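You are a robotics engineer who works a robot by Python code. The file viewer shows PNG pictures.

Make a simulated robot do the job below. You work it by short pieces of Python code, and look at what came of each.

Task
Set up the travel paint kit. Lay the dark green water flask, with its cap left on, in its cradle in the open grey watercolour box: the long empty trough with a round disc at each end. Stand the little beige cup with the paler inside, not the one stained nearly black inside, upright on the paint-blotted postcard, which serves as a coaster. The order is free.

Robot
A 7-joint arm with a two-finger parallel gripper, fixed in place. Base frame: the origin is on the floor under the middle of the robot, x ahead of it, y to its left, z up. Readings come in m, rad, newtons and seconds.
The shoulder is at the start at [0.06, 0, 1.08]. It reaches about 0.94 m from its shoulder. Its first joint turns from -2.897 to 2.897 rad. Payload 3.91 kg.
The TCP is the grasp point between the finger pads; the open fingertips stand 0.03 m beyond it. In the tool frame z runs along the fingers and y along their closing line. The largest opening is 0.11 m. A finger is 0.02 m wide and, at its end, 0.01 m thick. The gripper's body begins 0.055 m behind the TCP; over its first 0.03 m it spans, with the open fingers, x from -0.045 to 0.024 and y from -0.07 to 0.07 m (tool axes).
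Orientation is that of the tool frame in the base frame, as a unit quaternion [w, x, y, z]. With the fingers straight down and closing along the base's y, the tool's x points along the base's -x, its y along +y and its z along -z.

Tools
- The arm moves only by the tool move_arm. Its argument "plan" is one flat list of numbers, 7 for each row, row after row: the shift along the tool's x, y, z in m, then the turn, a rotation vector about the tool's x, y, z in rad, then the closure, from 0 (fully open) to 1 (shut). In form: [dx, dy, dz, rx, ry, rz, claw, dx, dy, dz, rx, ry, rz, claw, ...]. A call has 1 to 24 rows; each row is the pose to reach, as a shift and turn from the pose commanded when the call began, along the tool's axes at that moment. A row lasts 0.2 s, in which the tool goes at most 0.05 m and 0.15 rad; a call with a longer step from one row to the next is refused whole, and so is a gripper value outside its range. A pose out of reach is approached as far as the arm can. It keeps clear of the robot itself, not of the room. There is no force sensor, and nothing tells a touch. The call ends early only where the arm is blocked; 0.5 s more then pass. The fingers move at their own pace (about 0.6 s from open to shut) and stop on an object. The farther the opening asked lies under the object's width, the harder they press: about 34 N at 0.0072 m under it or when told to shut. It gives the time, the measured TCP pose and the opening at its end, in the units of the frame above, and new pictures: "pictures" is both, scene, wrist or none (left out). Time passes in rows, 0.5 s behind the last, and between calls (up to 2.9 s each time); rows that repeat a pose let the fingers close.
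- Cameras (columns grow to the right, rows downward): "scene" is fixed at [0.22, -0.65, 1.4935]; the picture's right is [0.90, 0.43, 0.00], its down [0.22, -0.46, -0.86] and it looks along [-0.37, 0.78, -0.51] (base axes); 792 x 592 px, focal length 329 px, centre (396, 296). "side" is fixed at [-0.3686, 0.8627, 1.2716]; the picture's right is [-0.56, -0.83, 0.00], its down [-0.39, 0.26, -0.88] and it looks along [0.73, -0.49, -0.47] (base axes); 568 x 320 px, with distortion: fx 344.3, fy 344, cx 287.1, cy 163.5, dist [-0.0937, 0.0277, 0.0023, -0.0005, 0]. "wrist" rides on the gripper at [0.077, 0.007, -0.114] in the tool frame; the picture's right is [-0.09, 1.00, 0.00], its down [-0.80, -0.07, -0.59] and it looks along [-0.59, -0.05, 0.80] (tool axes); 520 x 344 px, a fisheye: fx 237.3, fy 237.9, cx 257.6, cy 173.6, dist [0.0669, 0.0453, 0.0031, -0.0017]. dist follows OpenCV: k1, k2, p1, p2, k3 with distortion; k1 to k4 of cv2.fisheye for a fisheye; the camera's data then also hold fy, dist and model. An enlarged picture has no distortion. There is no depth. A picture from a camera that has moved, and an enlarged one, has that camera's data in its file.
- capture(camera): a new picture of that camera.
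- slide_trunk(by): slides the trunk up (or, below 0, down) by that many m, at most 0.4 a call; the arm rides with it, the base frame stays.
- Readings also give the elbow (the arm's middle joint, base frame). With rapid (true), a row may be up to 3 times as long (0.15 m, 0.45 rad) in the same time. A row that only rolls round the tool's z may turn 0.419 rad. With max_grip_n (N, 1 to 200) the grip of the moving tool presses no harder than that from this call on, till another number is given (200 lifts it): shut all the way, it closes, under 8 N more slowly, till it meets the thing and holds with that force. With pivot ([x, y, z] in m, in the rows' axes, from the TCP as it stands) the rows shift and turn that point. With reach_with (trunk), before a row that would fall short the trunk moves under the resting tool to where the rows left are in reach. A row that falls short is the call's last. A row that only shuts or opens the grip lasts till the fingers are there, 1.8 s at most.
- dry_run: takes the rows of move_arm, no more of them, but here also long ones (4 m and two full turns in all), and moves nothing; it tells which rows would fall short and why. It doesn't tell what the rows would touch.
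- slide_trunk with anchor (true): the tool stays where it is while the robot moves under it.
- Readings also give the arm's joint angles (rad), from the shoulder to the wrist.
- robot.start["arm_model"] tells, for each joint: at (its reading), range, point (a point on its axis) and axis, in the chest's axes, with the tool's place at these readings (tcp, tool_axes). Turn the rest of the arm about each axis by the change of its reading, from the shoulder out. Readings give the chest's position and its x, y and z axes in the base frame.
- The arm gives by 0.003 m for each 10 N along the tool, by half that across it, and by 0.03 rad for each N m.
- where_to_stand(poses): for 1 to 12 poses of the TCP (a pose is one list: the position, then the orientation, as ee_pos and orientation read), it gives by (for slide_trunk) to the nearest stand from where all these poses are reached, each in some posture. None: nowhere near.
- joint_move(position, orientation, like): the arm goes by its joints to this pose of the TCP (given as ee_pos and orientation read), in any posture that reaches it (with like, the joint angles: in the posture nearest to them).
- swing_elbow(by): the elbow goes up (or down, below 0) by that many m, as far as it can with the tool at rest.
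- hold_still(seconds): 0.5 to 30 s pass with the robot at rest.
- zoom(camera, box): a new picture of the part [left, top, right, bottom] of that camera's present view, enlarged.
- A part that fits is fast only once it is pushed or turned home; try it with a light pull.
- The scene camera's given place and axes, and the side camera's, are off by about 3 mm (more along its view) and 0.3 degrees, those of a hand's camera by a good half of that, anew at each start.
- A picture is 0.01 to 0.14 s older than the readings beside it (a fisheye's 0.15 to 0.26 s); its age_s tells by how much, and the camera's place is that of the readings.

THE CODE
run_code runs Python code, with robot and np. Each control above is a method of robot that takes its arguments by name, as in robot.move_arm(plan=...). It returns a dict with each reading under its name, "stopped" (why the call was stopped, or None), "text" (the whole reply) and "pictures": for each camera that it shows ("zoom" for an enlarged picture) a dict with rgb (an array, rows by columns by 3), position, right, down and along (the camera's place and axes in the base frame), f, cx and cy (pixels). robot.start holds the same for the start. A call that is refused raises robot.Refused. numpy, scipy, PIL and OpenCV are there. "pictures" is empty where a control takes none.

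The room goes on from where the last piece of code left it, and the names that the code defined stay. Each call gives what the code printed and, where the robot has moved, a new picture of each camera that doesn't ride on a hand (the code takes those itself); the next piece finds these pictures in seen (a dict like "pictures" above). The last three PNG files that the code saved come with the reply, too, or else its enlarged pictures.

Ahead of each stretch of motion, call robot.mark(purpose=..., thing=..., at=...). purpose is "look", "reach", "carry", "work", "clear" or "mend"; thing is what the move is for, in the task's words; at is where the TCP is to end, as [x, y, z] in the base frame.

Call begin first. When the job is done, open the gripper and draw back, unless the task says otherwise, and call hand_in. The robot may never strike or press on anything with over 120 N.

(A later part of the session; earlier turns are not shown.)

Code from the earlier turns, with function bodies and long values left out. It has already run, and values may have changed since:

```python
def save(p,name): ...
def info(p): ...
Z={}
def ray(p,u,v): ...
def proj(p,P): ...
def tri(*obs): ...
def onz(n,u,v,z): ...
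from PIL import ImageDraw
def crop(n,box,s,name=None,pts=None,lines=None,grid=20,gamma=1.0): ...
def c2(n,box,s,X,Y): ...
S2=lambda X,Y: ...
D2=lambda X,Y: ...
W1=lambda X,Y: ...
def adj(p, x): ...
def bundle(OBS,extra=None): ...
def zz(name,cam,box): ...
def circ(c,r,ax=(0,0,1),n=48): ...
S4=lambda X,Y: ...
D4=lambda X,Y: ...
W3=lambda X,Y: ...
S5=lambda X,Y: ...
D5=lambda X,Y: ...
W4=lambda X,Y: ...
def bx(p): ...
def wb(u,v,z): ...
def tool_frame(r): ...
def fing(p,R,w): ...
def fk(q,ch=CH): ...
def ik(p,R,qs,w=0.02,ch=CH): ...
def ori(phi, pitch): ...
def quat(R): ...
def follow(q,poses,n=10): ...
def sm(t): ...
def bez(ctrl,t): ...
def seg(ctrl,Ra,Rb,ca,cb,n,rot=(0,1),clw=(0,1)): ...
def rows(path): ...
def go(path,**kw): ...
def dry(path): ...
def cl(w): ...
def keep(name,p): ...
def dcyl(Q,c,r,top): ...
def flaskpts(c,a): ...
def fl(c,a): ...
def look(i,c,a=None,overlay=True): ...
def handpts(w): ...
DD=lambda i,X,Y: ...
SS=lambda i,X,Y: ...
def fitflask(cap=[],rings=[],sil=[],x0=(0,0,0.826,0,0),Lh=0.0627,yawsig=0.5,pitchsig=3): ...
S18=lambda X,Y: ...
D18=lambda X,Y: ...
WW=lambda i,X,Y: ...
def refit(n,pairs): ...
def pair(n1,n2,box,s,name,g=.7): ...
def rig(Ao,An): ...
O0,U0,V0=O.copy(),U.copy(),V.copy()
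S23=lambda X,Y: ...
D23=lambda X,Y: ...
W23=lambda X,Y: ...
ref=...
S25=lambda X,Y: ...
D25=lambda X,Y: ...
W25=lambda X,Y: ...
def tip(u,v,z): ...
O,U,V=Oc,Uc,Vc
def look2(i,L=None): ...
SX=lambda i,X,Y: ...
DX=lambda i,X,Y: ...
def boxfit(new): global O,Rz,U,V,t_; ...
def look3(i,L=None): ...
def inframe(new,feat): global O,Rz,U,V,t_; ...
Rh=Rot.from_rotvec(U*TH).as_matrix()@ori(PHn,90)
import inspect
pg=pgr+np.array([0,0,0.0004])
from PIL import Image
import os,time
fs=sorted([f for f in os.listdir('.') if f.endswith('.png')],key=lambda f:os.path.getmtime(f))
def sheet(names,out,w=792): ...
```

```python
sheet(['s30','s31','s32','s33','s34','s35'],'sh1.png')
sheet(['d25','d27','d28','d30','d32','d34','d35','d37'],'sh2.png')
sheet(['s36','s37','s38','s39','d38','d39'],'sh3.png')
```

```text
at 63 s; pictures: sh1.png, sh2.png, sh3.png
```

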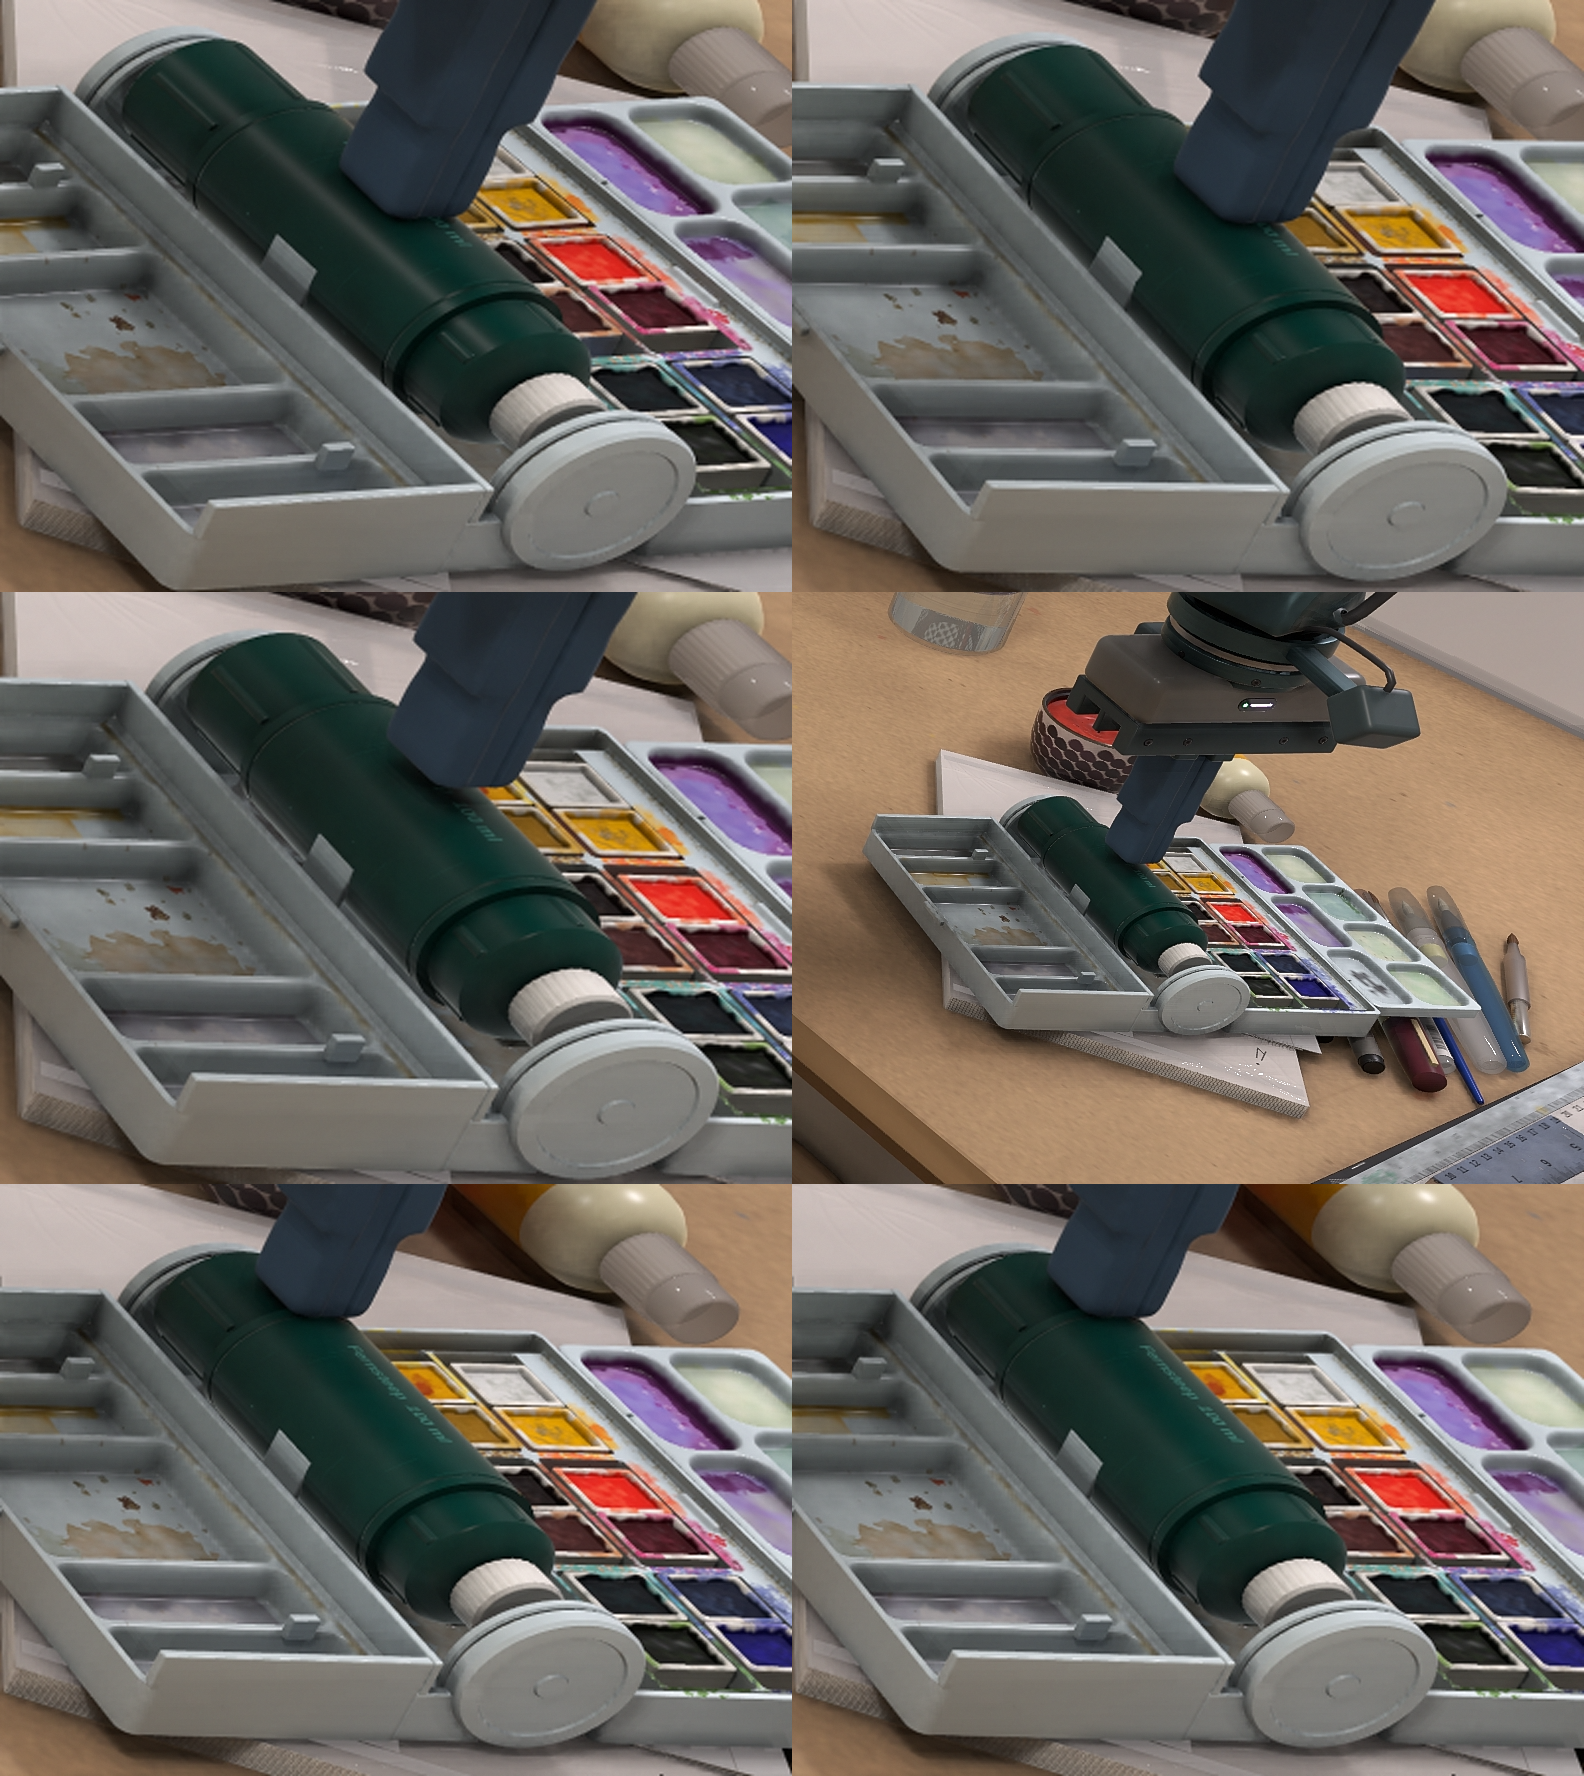

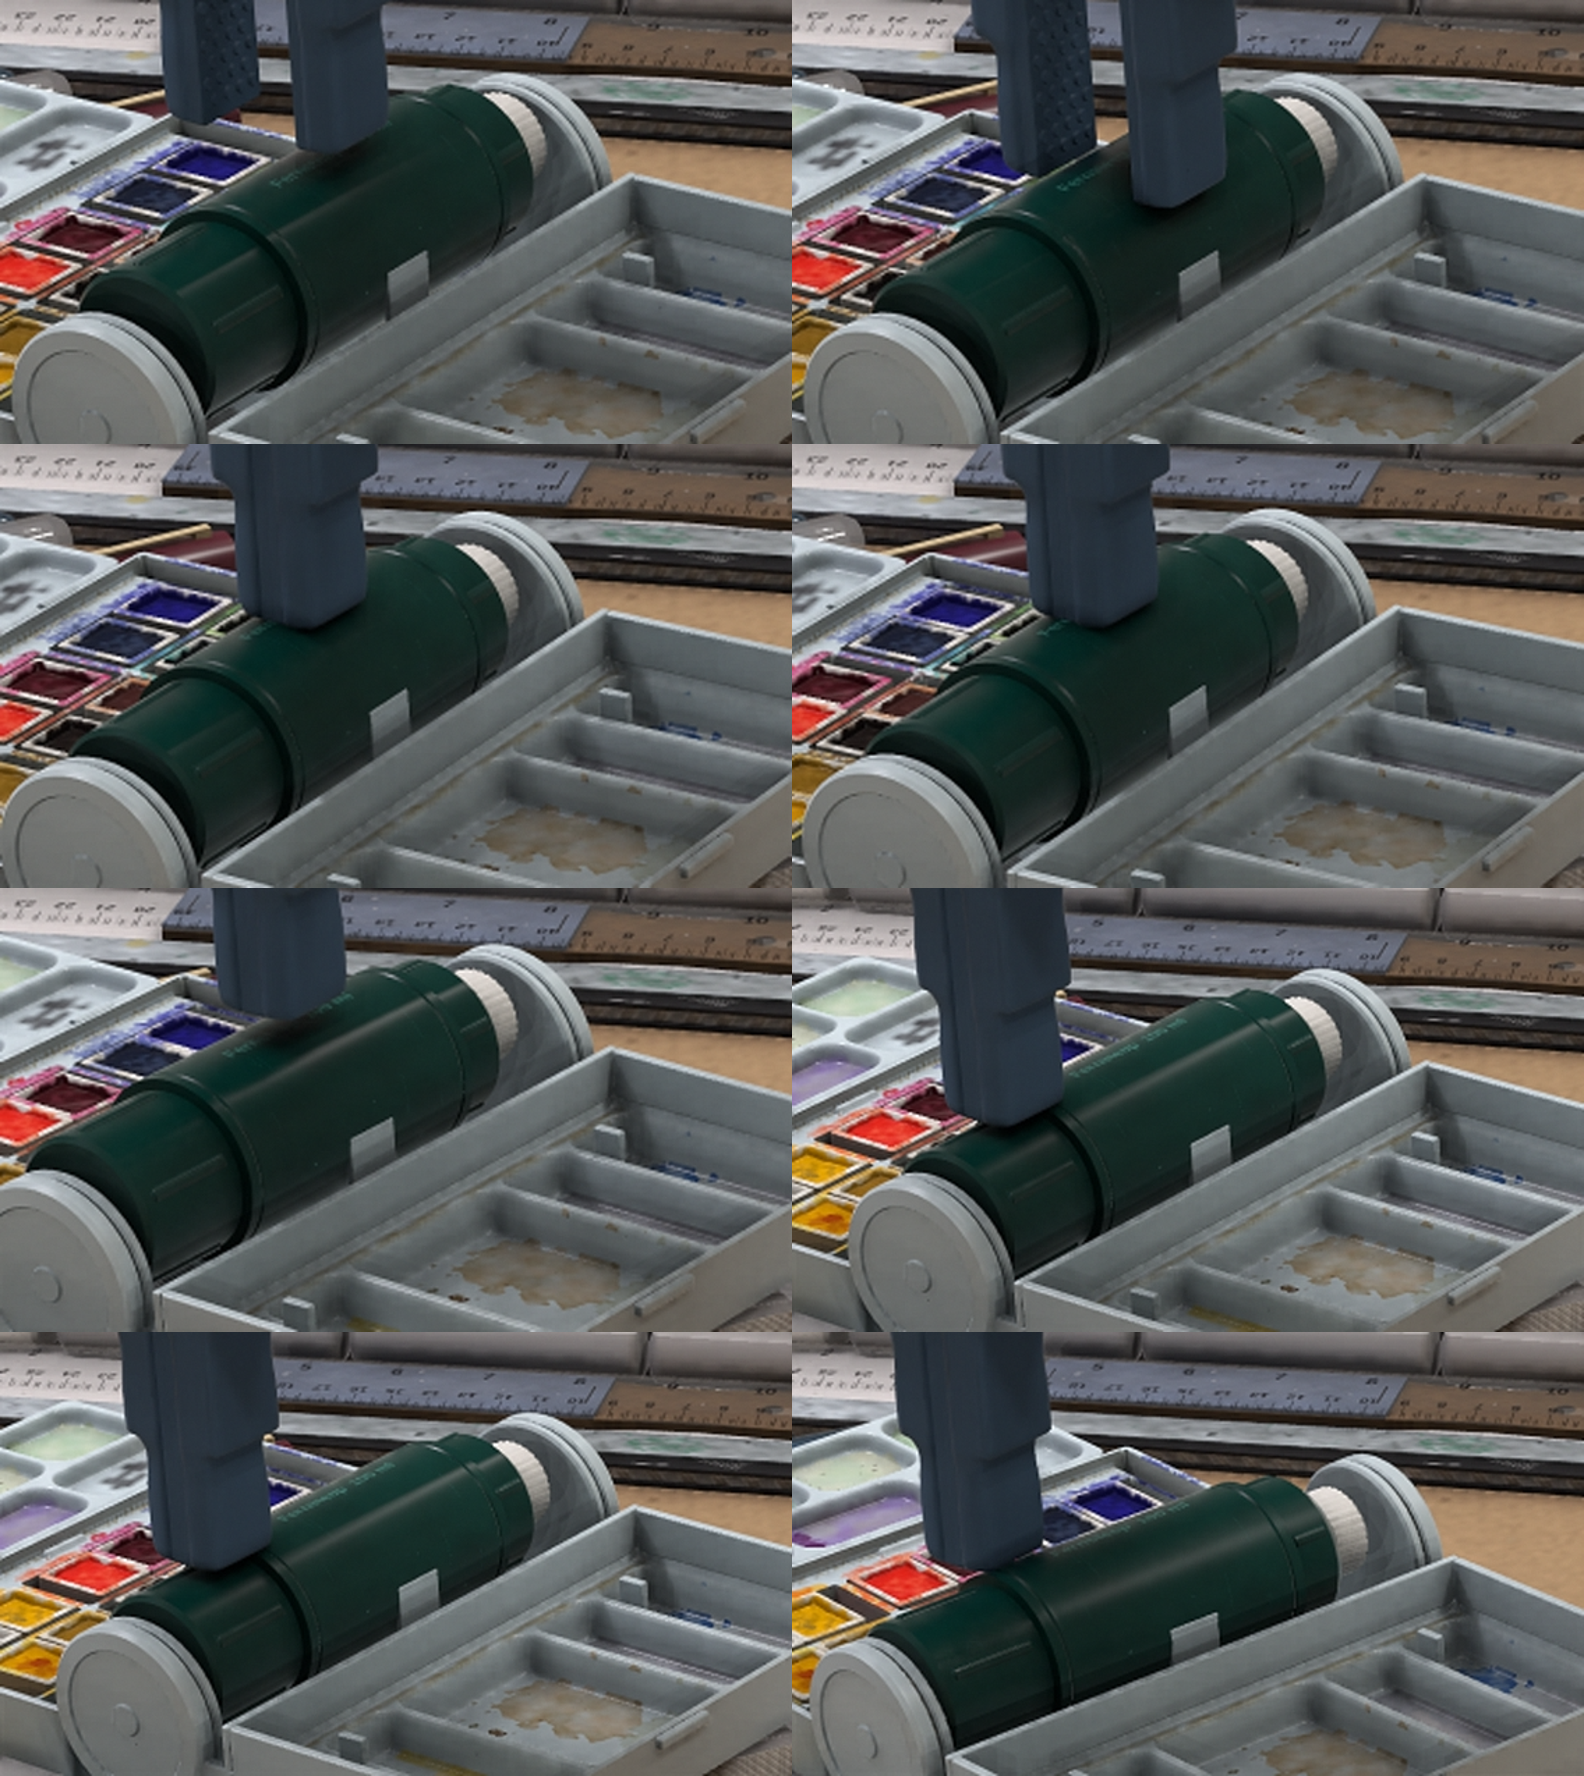

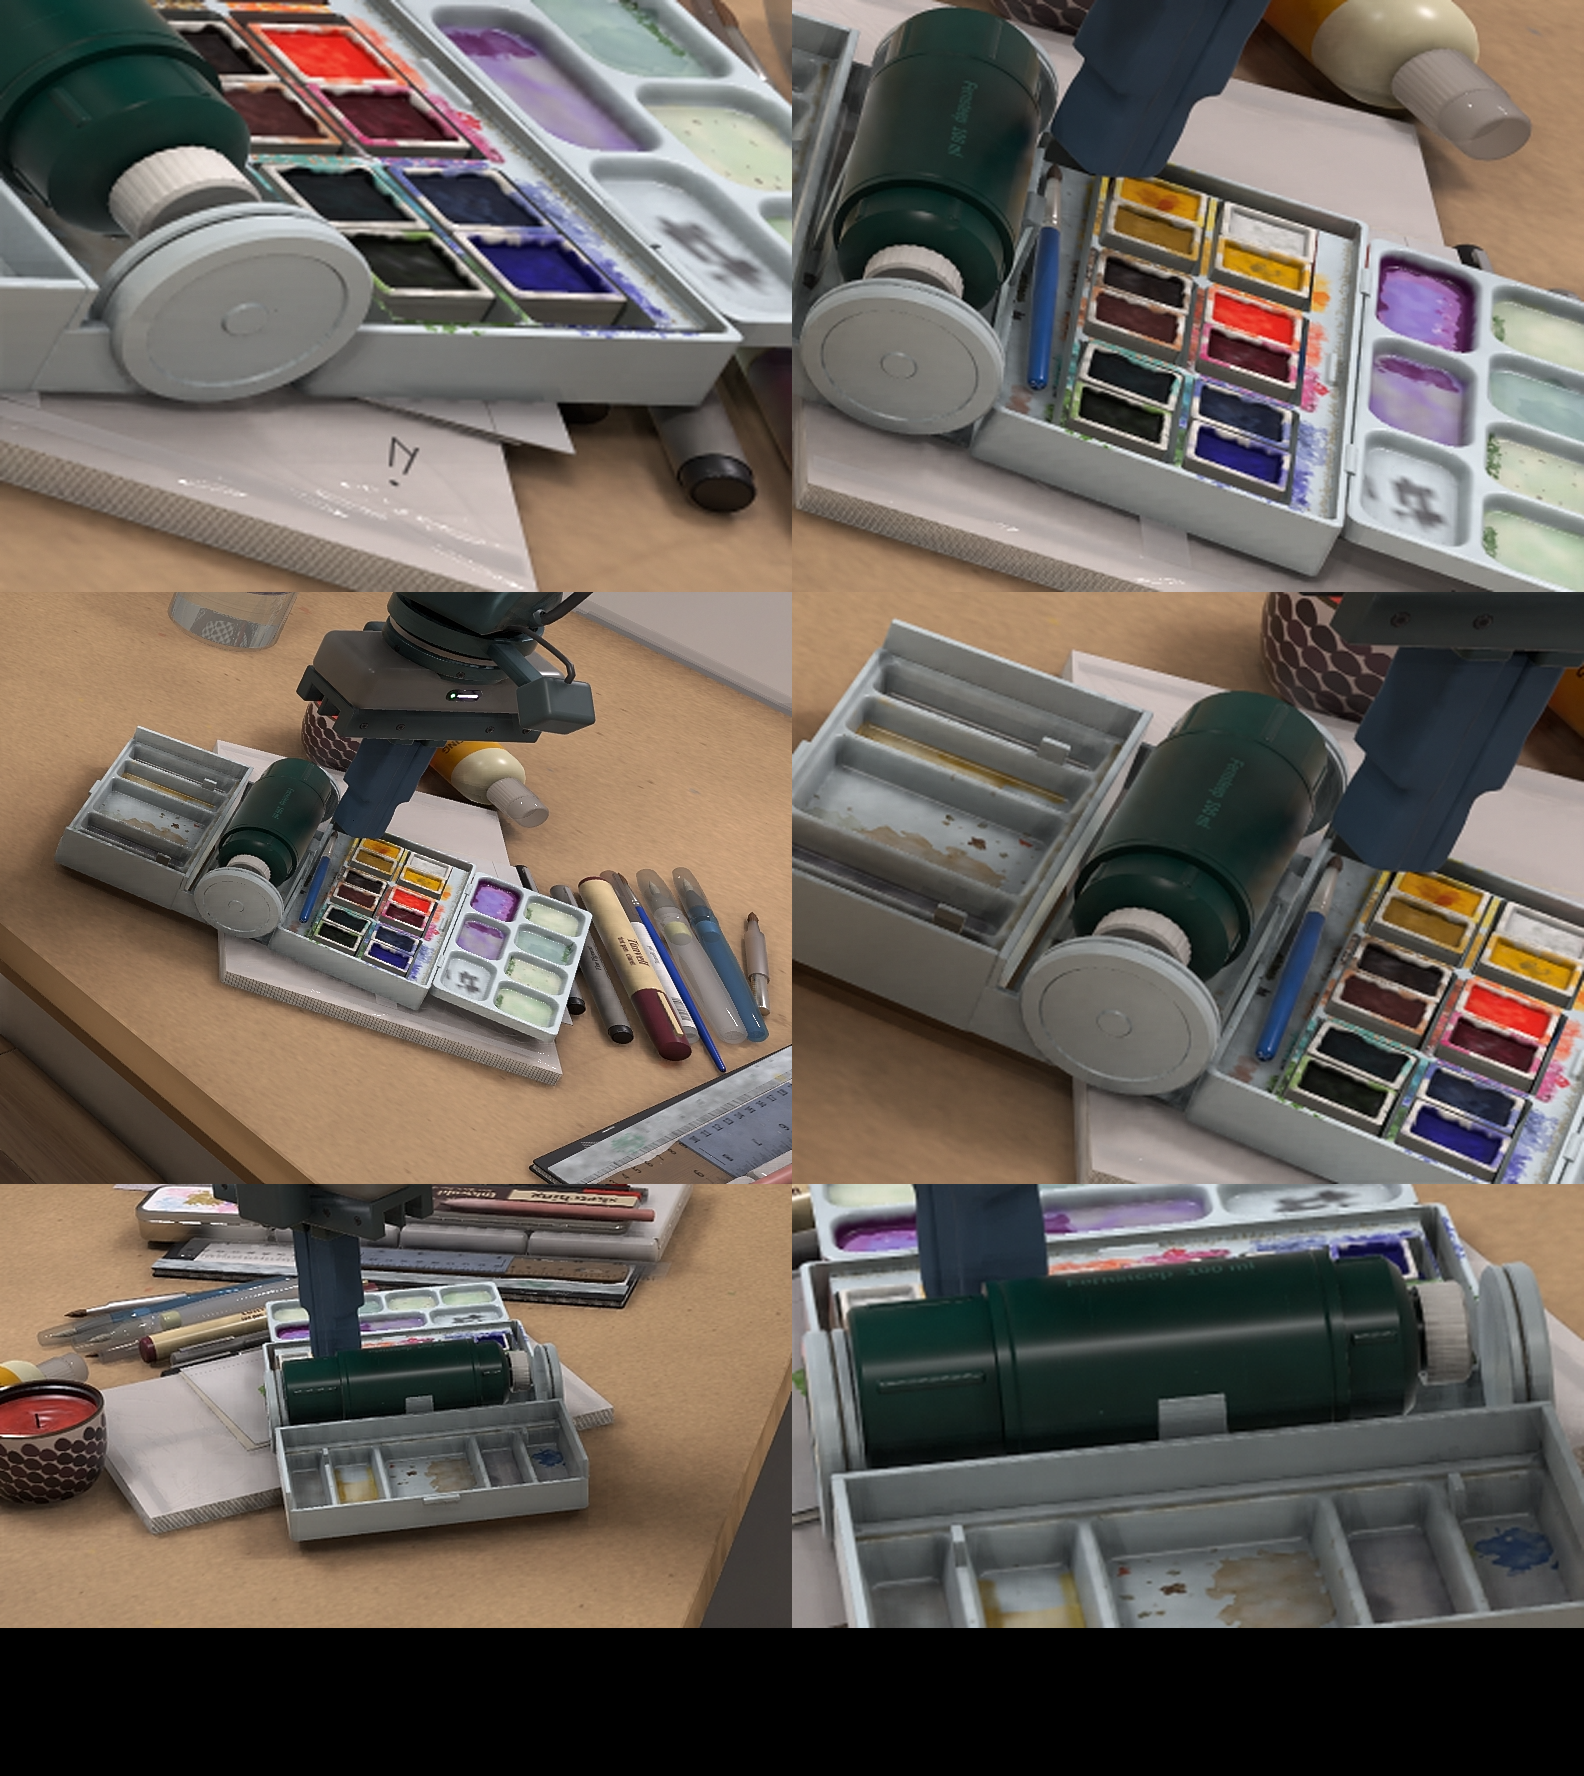

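```python
zz('s92','scene',[626,342,650,360])
crop('s92',[0,0,792,592],1.6,gamma=0.6,grid=1000)
zz('w92','wrist',[195,40,325,140])
print(Z['w92']['rgb'].shape)
crop('w92',[0,0,Z['w92']['rgb'].shape[1],Z['w92']['rgb'].shape[0]],2.2,gamma=0.55,grid=1000)
crop('s5',[230,170,530,400],4,gamma=0.9,grid=1000)
```

```text
(520, 520, 3)
at 63 s; pictures: w92.png, w92_c.png, s5_c.png
```

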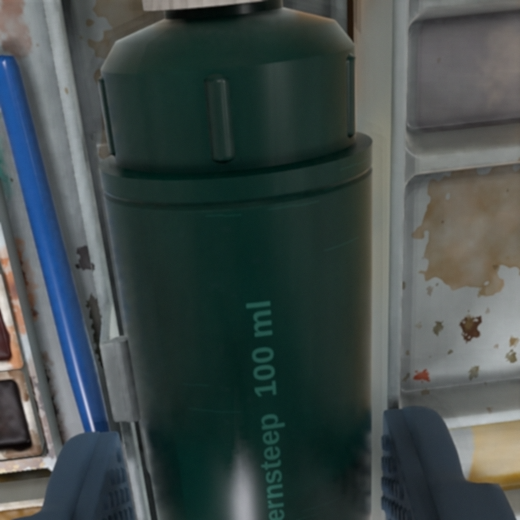

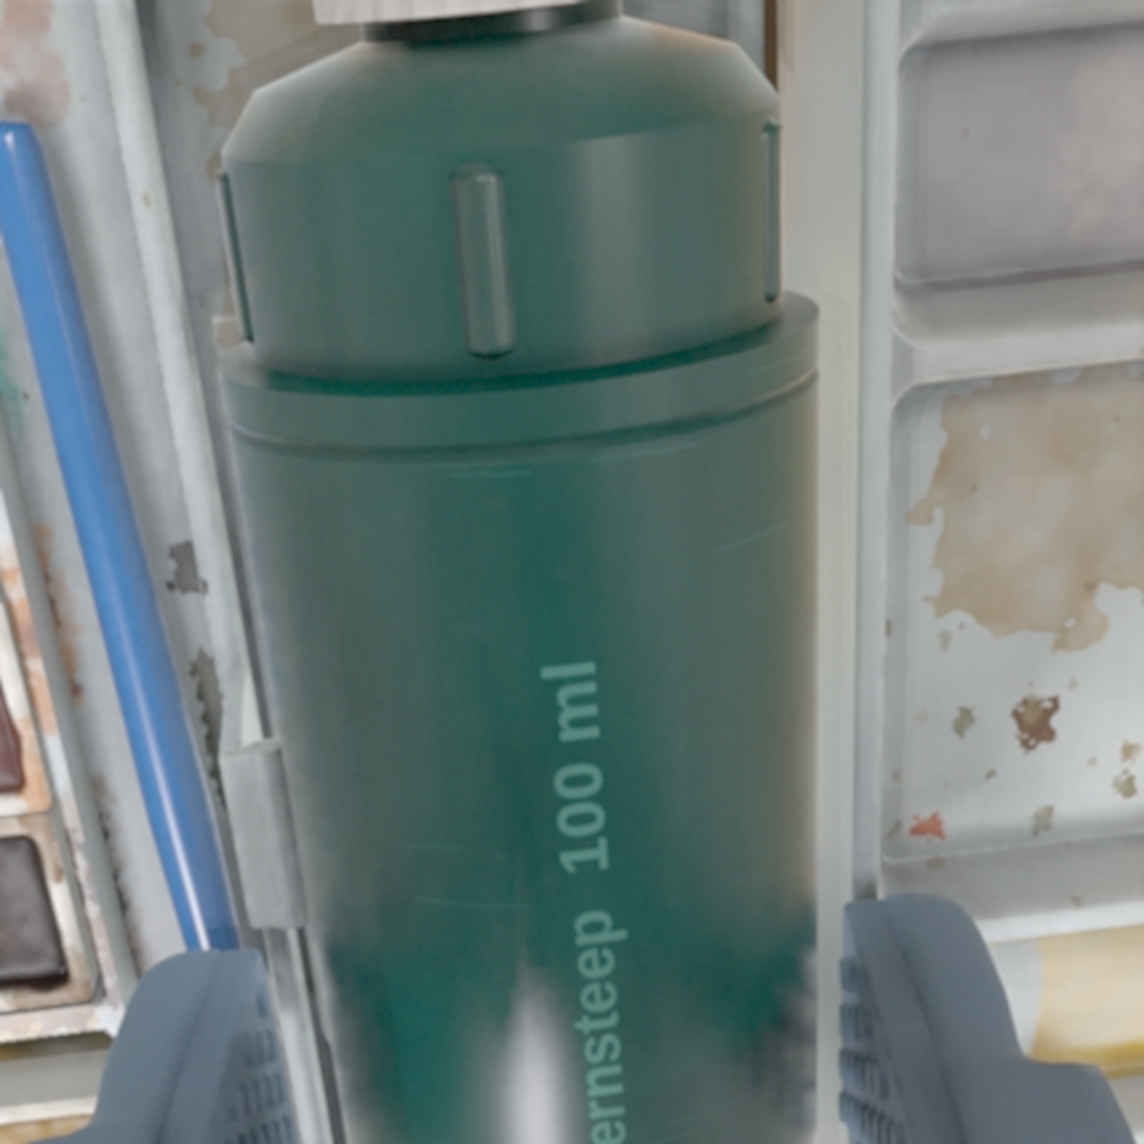

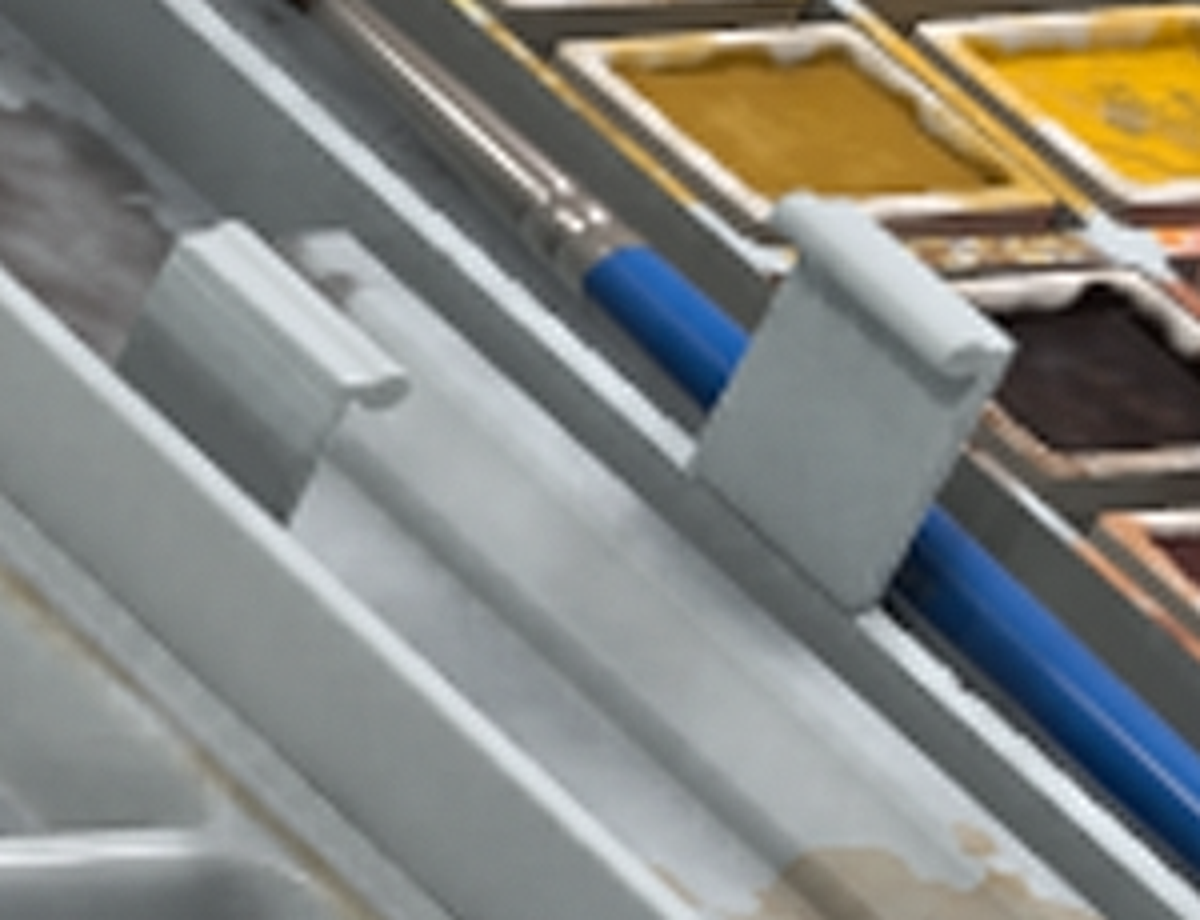

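View /workdir/runs/start0/s92_c.png

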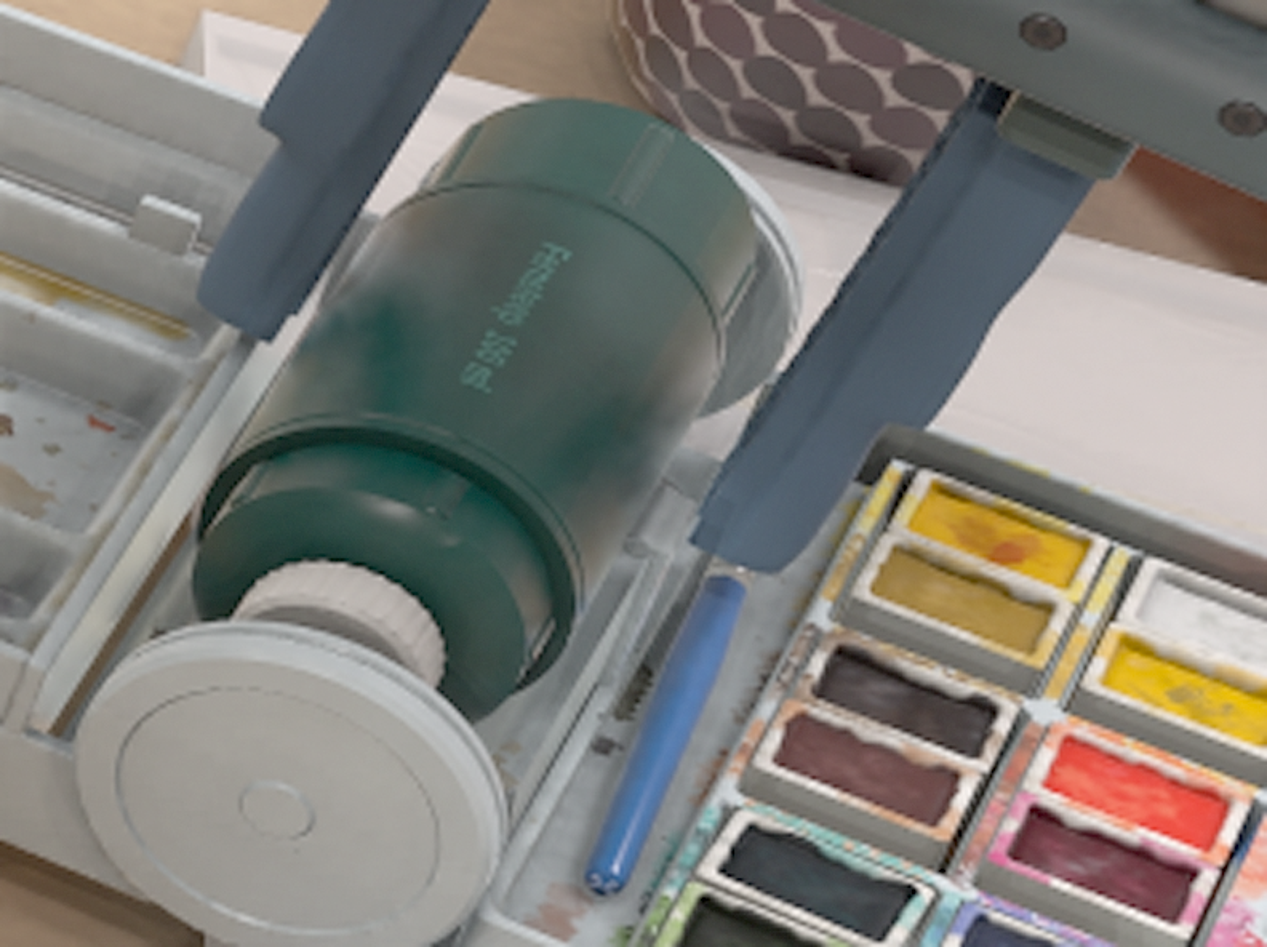

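```python
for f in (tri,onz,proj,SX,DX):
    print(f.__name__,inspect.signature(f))
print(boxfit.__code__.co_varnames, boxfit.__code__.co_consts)
try: print(ref)
except Exception as e: print(e)
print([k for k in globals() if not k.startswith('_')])
crop('d5',[100,110,340,250],5,gamma=0.9,grid=20)
crop('s5',[230,170,530,400],4,gamma=0.9,grid=20)
```

```text
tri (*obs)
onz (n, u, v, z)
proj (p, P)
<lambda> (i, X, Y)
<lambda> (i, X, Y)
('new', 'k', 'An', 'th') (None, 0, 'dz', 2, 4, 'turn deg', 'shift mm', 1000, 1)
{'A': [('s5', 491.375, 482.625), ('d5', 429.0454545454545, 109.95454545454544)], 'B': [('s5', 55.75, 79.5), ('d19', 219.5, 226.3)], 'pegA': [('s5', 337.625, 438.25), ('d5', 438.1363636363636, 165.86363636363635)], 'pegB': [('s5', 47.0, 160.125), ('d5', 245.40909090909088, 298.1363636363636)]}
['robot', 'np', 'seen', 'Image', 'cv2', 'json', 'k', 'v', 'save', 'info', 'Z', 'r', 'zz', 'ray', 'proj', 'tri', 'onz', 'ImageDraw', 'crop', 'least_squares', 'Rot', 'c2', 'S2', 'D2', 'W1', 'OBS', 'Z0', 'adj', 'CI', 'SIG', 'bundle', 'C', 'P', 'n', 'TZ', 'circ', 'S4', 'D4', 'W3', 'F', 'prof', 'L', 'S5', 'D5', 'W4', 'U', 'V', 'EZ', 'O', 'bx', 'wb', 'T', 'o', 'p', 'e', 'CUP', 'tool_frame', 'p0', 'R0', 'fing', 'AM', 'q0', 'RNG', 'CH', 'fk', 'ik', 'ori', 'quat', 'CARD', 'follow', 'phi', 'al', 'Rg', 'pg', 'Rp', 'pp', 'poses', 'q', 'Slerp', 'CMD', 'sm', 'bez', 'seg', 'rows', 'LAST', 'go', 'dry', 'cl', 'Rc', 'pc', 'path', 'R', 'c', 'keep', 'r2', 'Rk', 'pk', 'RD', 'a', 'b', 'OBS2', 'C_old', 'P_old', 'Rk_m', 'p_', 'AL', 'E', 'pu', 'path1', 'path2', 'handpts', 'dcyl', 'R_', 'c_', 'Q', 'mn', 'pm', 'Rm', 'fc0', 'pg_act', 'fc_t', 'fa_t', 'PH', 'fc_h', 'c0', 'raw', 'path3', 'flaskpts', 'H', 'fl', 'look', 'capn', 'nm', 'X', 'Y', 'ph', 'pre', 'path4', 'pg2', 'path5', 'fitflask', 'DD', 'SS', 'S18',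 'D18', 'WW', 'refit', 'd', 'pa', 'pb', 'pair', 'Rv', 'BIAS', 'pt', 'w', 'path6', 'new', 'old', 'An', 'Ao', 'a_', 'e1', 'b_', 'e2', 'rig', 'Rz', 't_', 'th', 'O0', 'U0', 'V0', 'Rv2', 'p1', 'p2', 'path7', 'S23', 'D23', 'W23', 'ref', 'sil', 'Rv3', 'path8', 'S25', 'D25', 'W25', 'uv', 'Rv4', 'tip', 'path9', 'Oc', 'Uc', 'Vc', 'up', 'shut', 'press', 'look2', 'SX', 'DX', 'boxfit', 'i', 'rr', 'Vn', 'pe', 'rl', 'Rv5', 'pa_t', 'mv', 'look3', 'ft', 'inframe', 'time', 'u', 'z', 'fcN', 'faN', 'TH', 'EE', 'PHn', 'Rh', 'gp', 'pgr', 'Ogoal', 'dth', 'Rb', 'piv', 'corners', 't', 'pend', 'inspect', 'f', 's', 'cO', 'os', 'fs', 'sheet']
at 63 s; pictures: d5_c.png, s5_c.png
```

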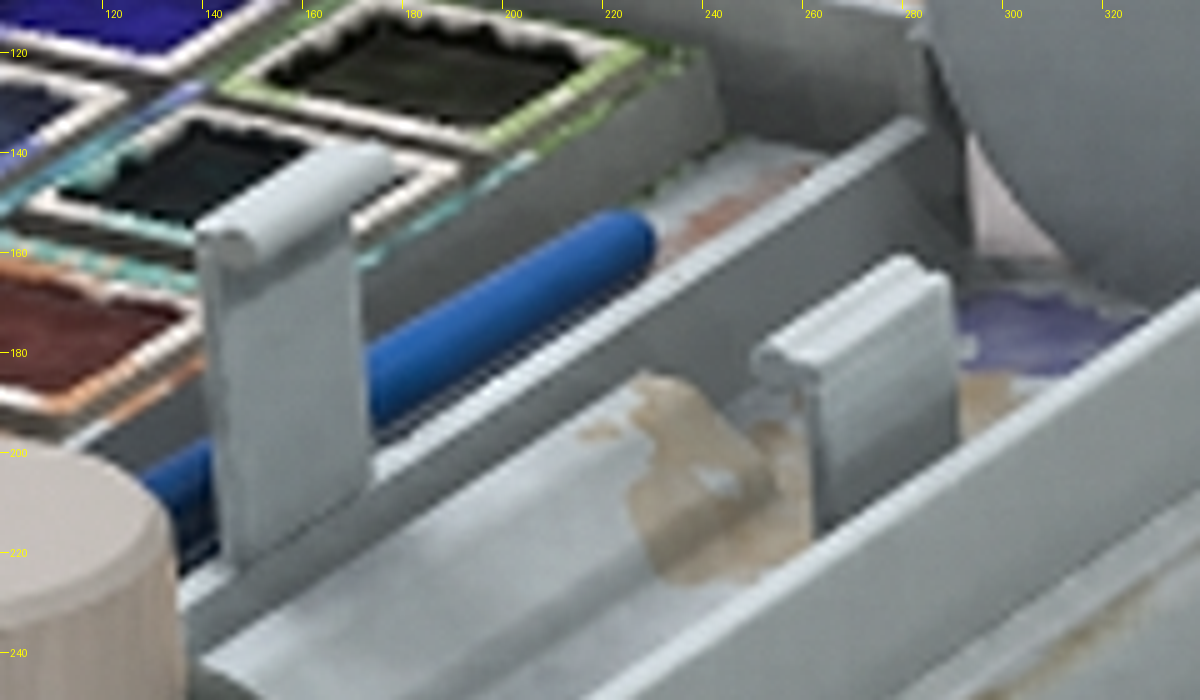

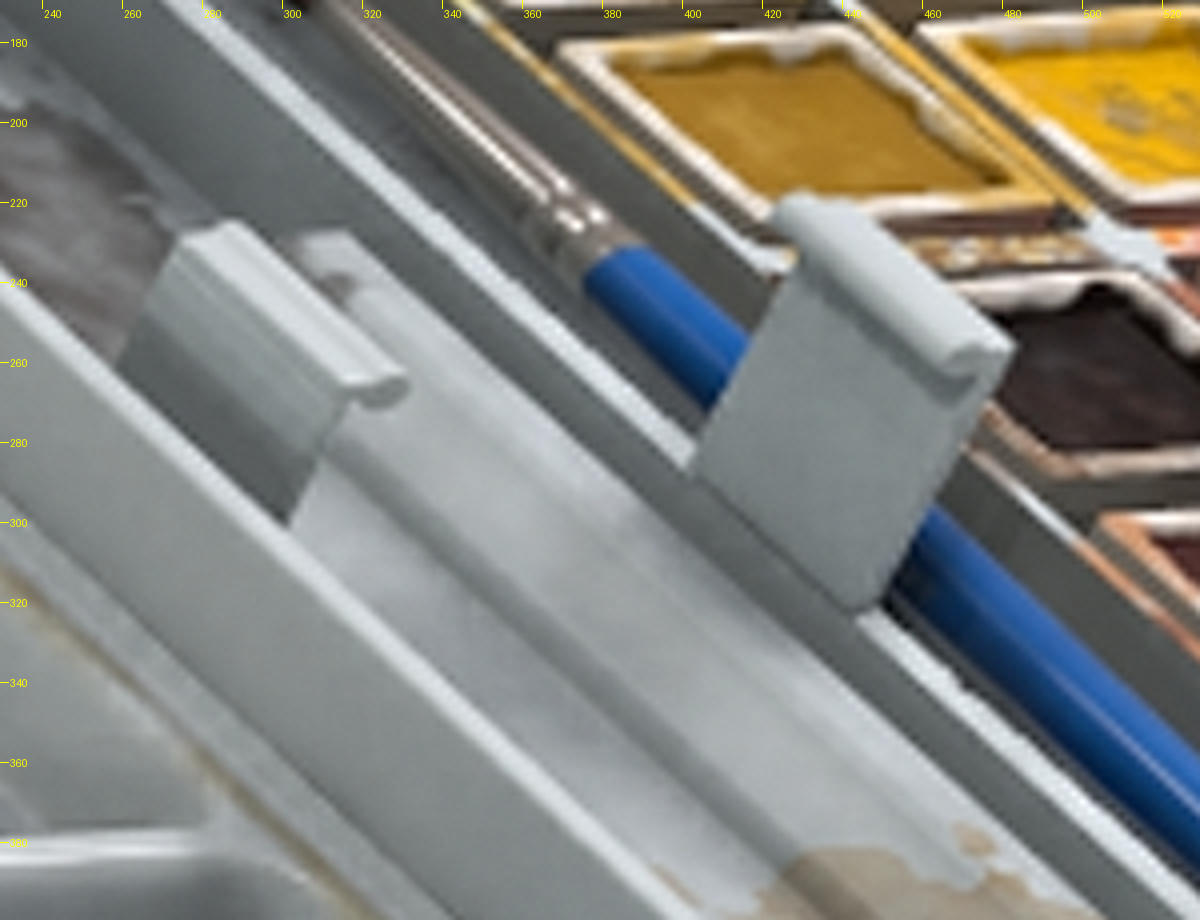

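```python
def b0(p):
    d=np.array(p)-O0
    return np.round(np.array([d@U0,d@V0,p[2]])*1000,1)
def T_(*o):
    x=tri(*o)
    return x[0] if isinstance(x,tuple) else x
for nm,o in dict(pv_top_B=[('s5',440,219),('d5',139,156)],pv_base_A=[('s5',443,322),('d5',174,206)],pv_base_B=[('s5',402.5,288),('d5',146,222)],
  lid_top_A=[('s5',314.5,266),('d5',289,165)],lid_top_B=[('s5',274,229),('d5',262,183)],
  lid_bead_B=[('s5',288,228),('d5',254,183)],pv_bead_B=[('s5',428,222),('d5',146,159)],
  sad_end=[('s5',313,227),('d5',140,241)]).items():
    print(nm,b0(T_(*o)))
crop('w92',[70,270,190,450],6,gamma=0.7,grid=10)
crop('s92',[350,260,470,460],5.5,gamma=0.9,grid=10)
```

```text
pv_top_B [  6.7  21.9 794.1]
pv_base_A [ -6.9  21.  772.6]
pv_base_B [  6.4  21.4 772.3]
lid_top_A [ -7.  -21.7 794.1]
lid_top_B [  6.9 -21.4 794. ]
lid_bead_B [  6.7 -18.2 793.7]
pv_bead_B [  6.8  19.1 793.5]
sad_end [ 25.   10.1 776.6]
at 63 s; pictures: w92_c.png, s92_c.png
```

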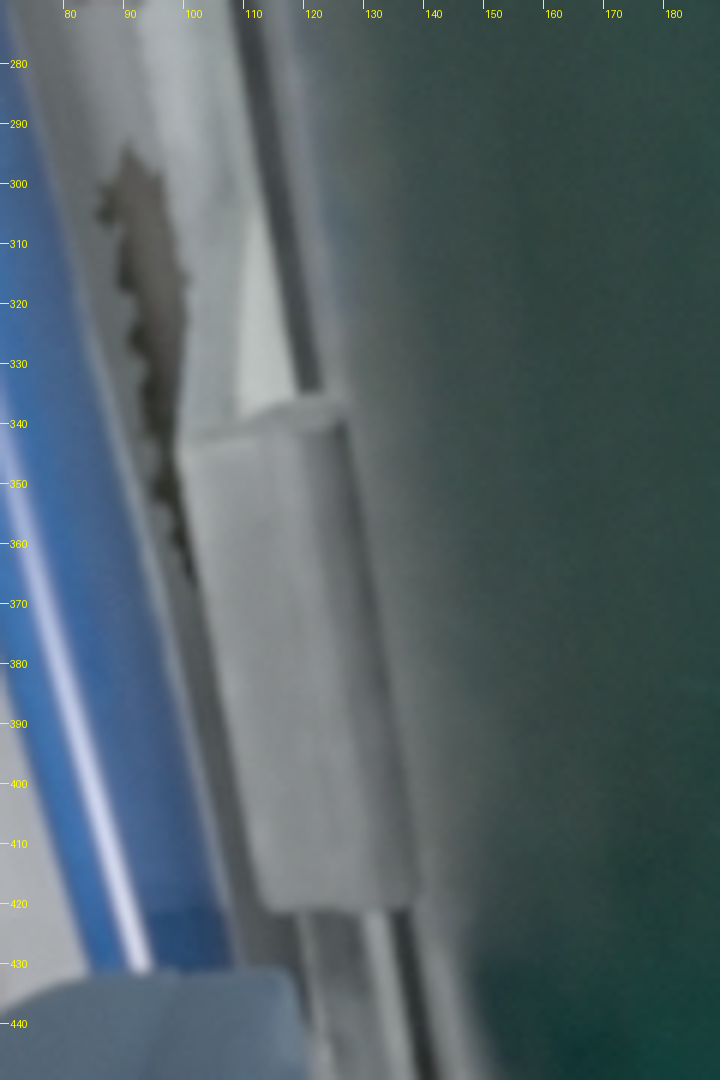

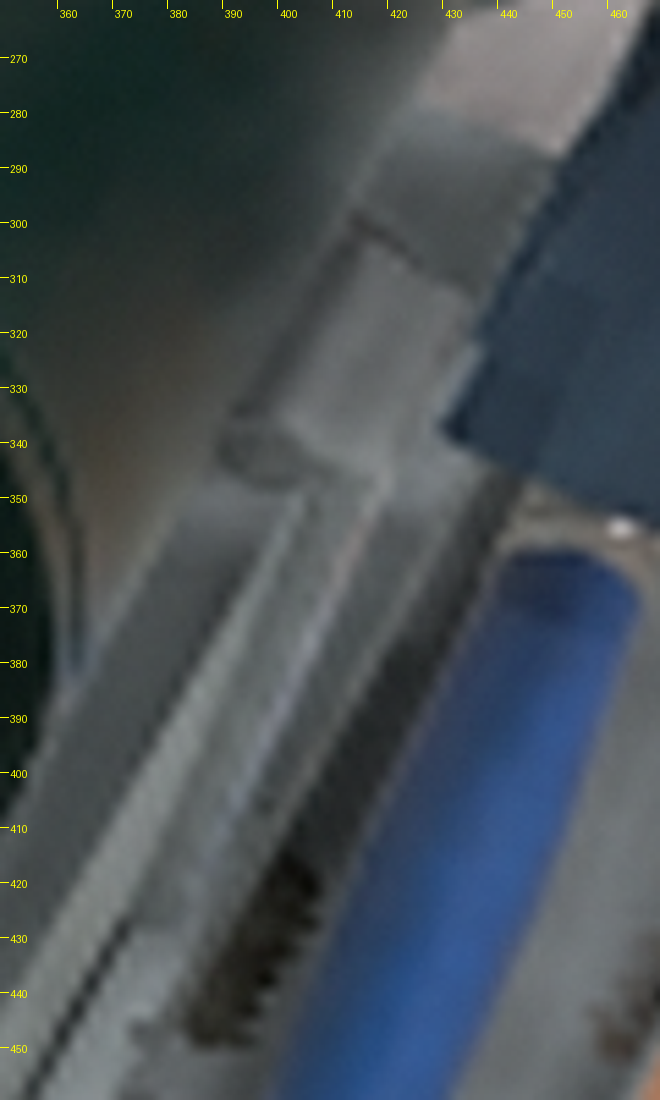

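```python
def sheet2(items,out,s=5,W=130,Hh=110,gam=0.75,ncol=3):
    ims=[]
    for n,(cx,cy) in items:
        a=np.asarray(Z[n]['rgb']).astype(float)/255
        im=Image.fromarray((a**gam*255).astype(np.uint8)).crop((cx-W//2,cy-Hh//2,cx+W//2,cy+Hh//2)).resize((W*s,Hh*s),Image.BICUBIC)
        d=ImageDraw.Draw(im); d.text((5,20),n,fill=(255,255,0))
        for x in range((cx-W//2)//10*10+10,cx+W//2,10):
            X=(x-(cx-W//2)+0.5)*s; d.line([(X,0),(X,6)],fill=(255,255,0)); d.text((X-8,7),str(x),fill=(255,255,0))
        for y in range((cy-Hh//2)//10*10+10,cy+Hh//2,10):
            Y=(y-(cy-Hh//2)+0.5)*s; d.line([(0,Y),(6,Y)],fill=(255,255,0)); d.text((8,Y-5),str(y),fill=(255,255,0))
        ims.append(im)
    S=Image.new('RGB',(W*s*ncol,Hh*s*((len(ims)+ncol-1)//ncol)))
    for k,i in enumerate(ims): S.paste(i,((k%ncol)*W*s,(k//ncol)*Hh*s))
    S.save(out)
sheet2([('s23',(247,265)),('s25',(265,268)),('s27',(265,268)),('s28',(283,268)),('s30',(290,272)),('s32',(330,278))],'sh1.png',s=4)
sheet2([('d23',(305,200)),('d25',(292,205)),('d27',(292,205)),('d28',(280,205)),('d30',(285,205)),('d32',(267,190))],'sh2.png',s=5,W=100,Hh=90)
```

```text
at 63 s; pictures: sh1.png, sh2.png
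```

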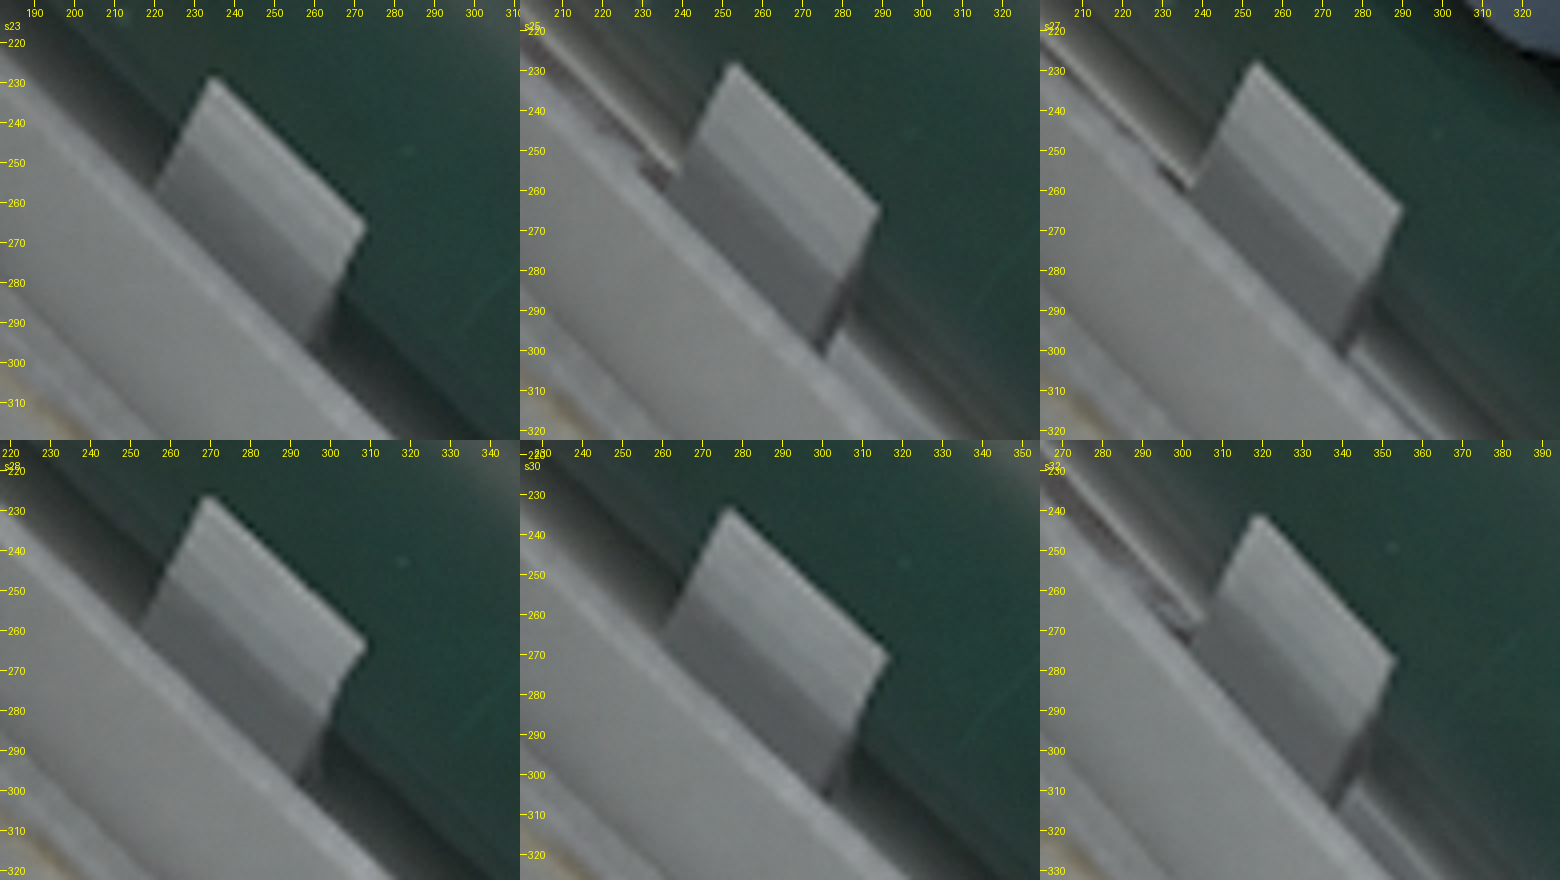

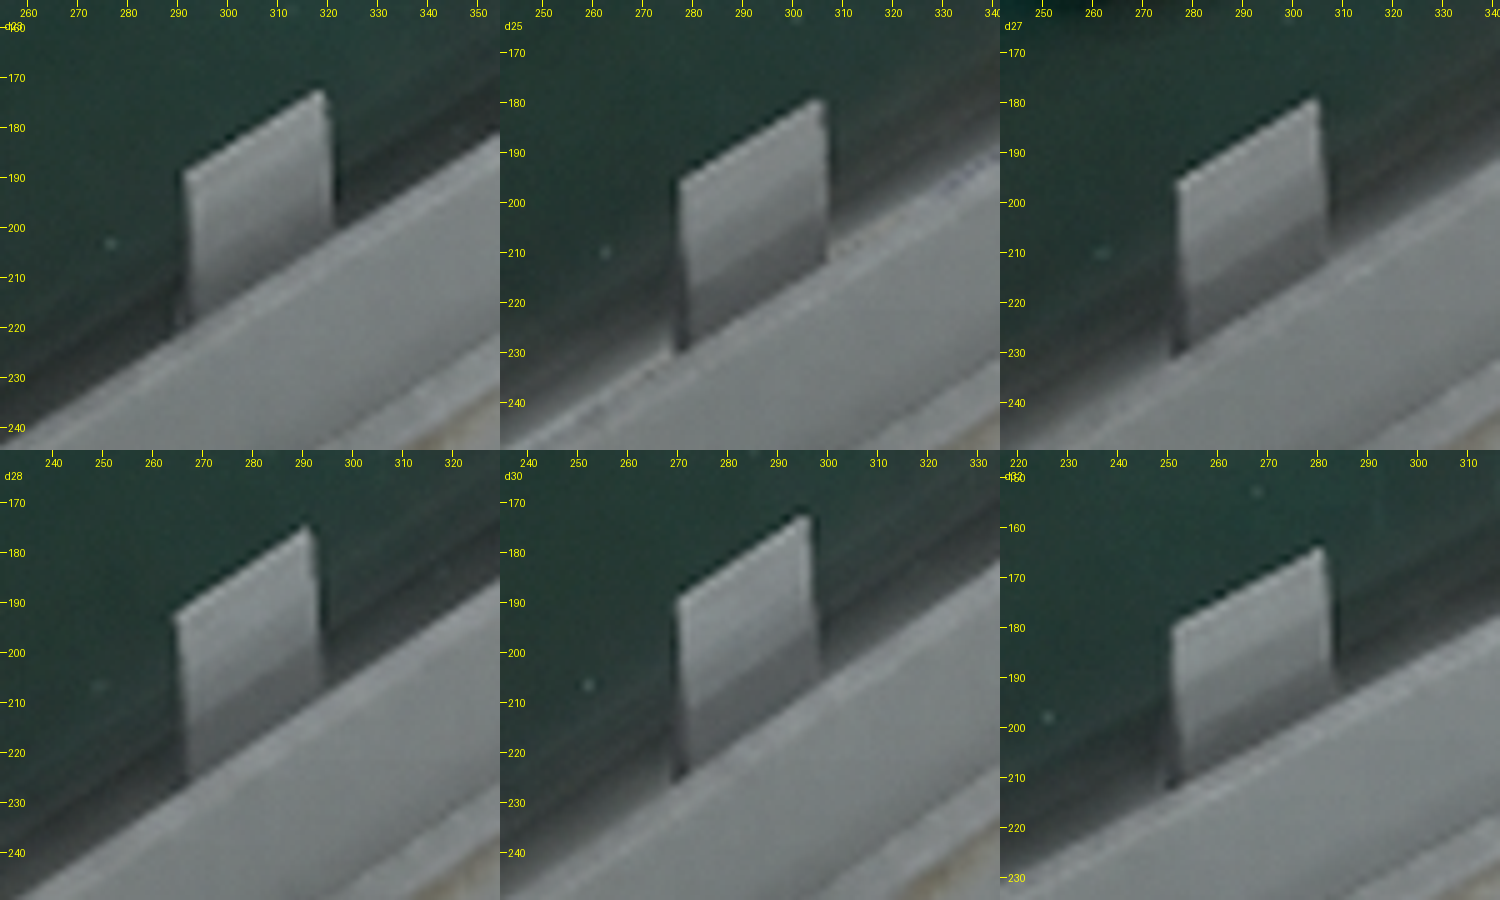

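```python
robot.mark(purpose='mend',thing='grey watercolour box: grip the flask held in its cradle',at=[float(x) for x in pg-V*0.001])
pg1=pg-V*0.001
r=go([(pg1,Rh,1.0)],max_grip_n=22)
print(r['width'],bx(np.array(r['ee_pos'])))
zz('s93','scene',[605,330,665,375]); zz('d93','side',[215,135,255,158]); zz('w93','wrist',[195,70,325,200])
```

```text
stopped None pos [0.5778 0.4463 0.8166] err mm [ 1.2 -1.  -0.8] rot err [-0.0027 -0.0021 -0.0005] w 0.0394 q [-0.583, 1.258, 0.269, 0.859, -0.206, 1.091, -0.452] t 64.2
0.0394 [ 2.280e+01 -3.000e-01  8.166e+02]
at 64 s; pictures: scene, side, s93.png, d93.png, w93.png
```

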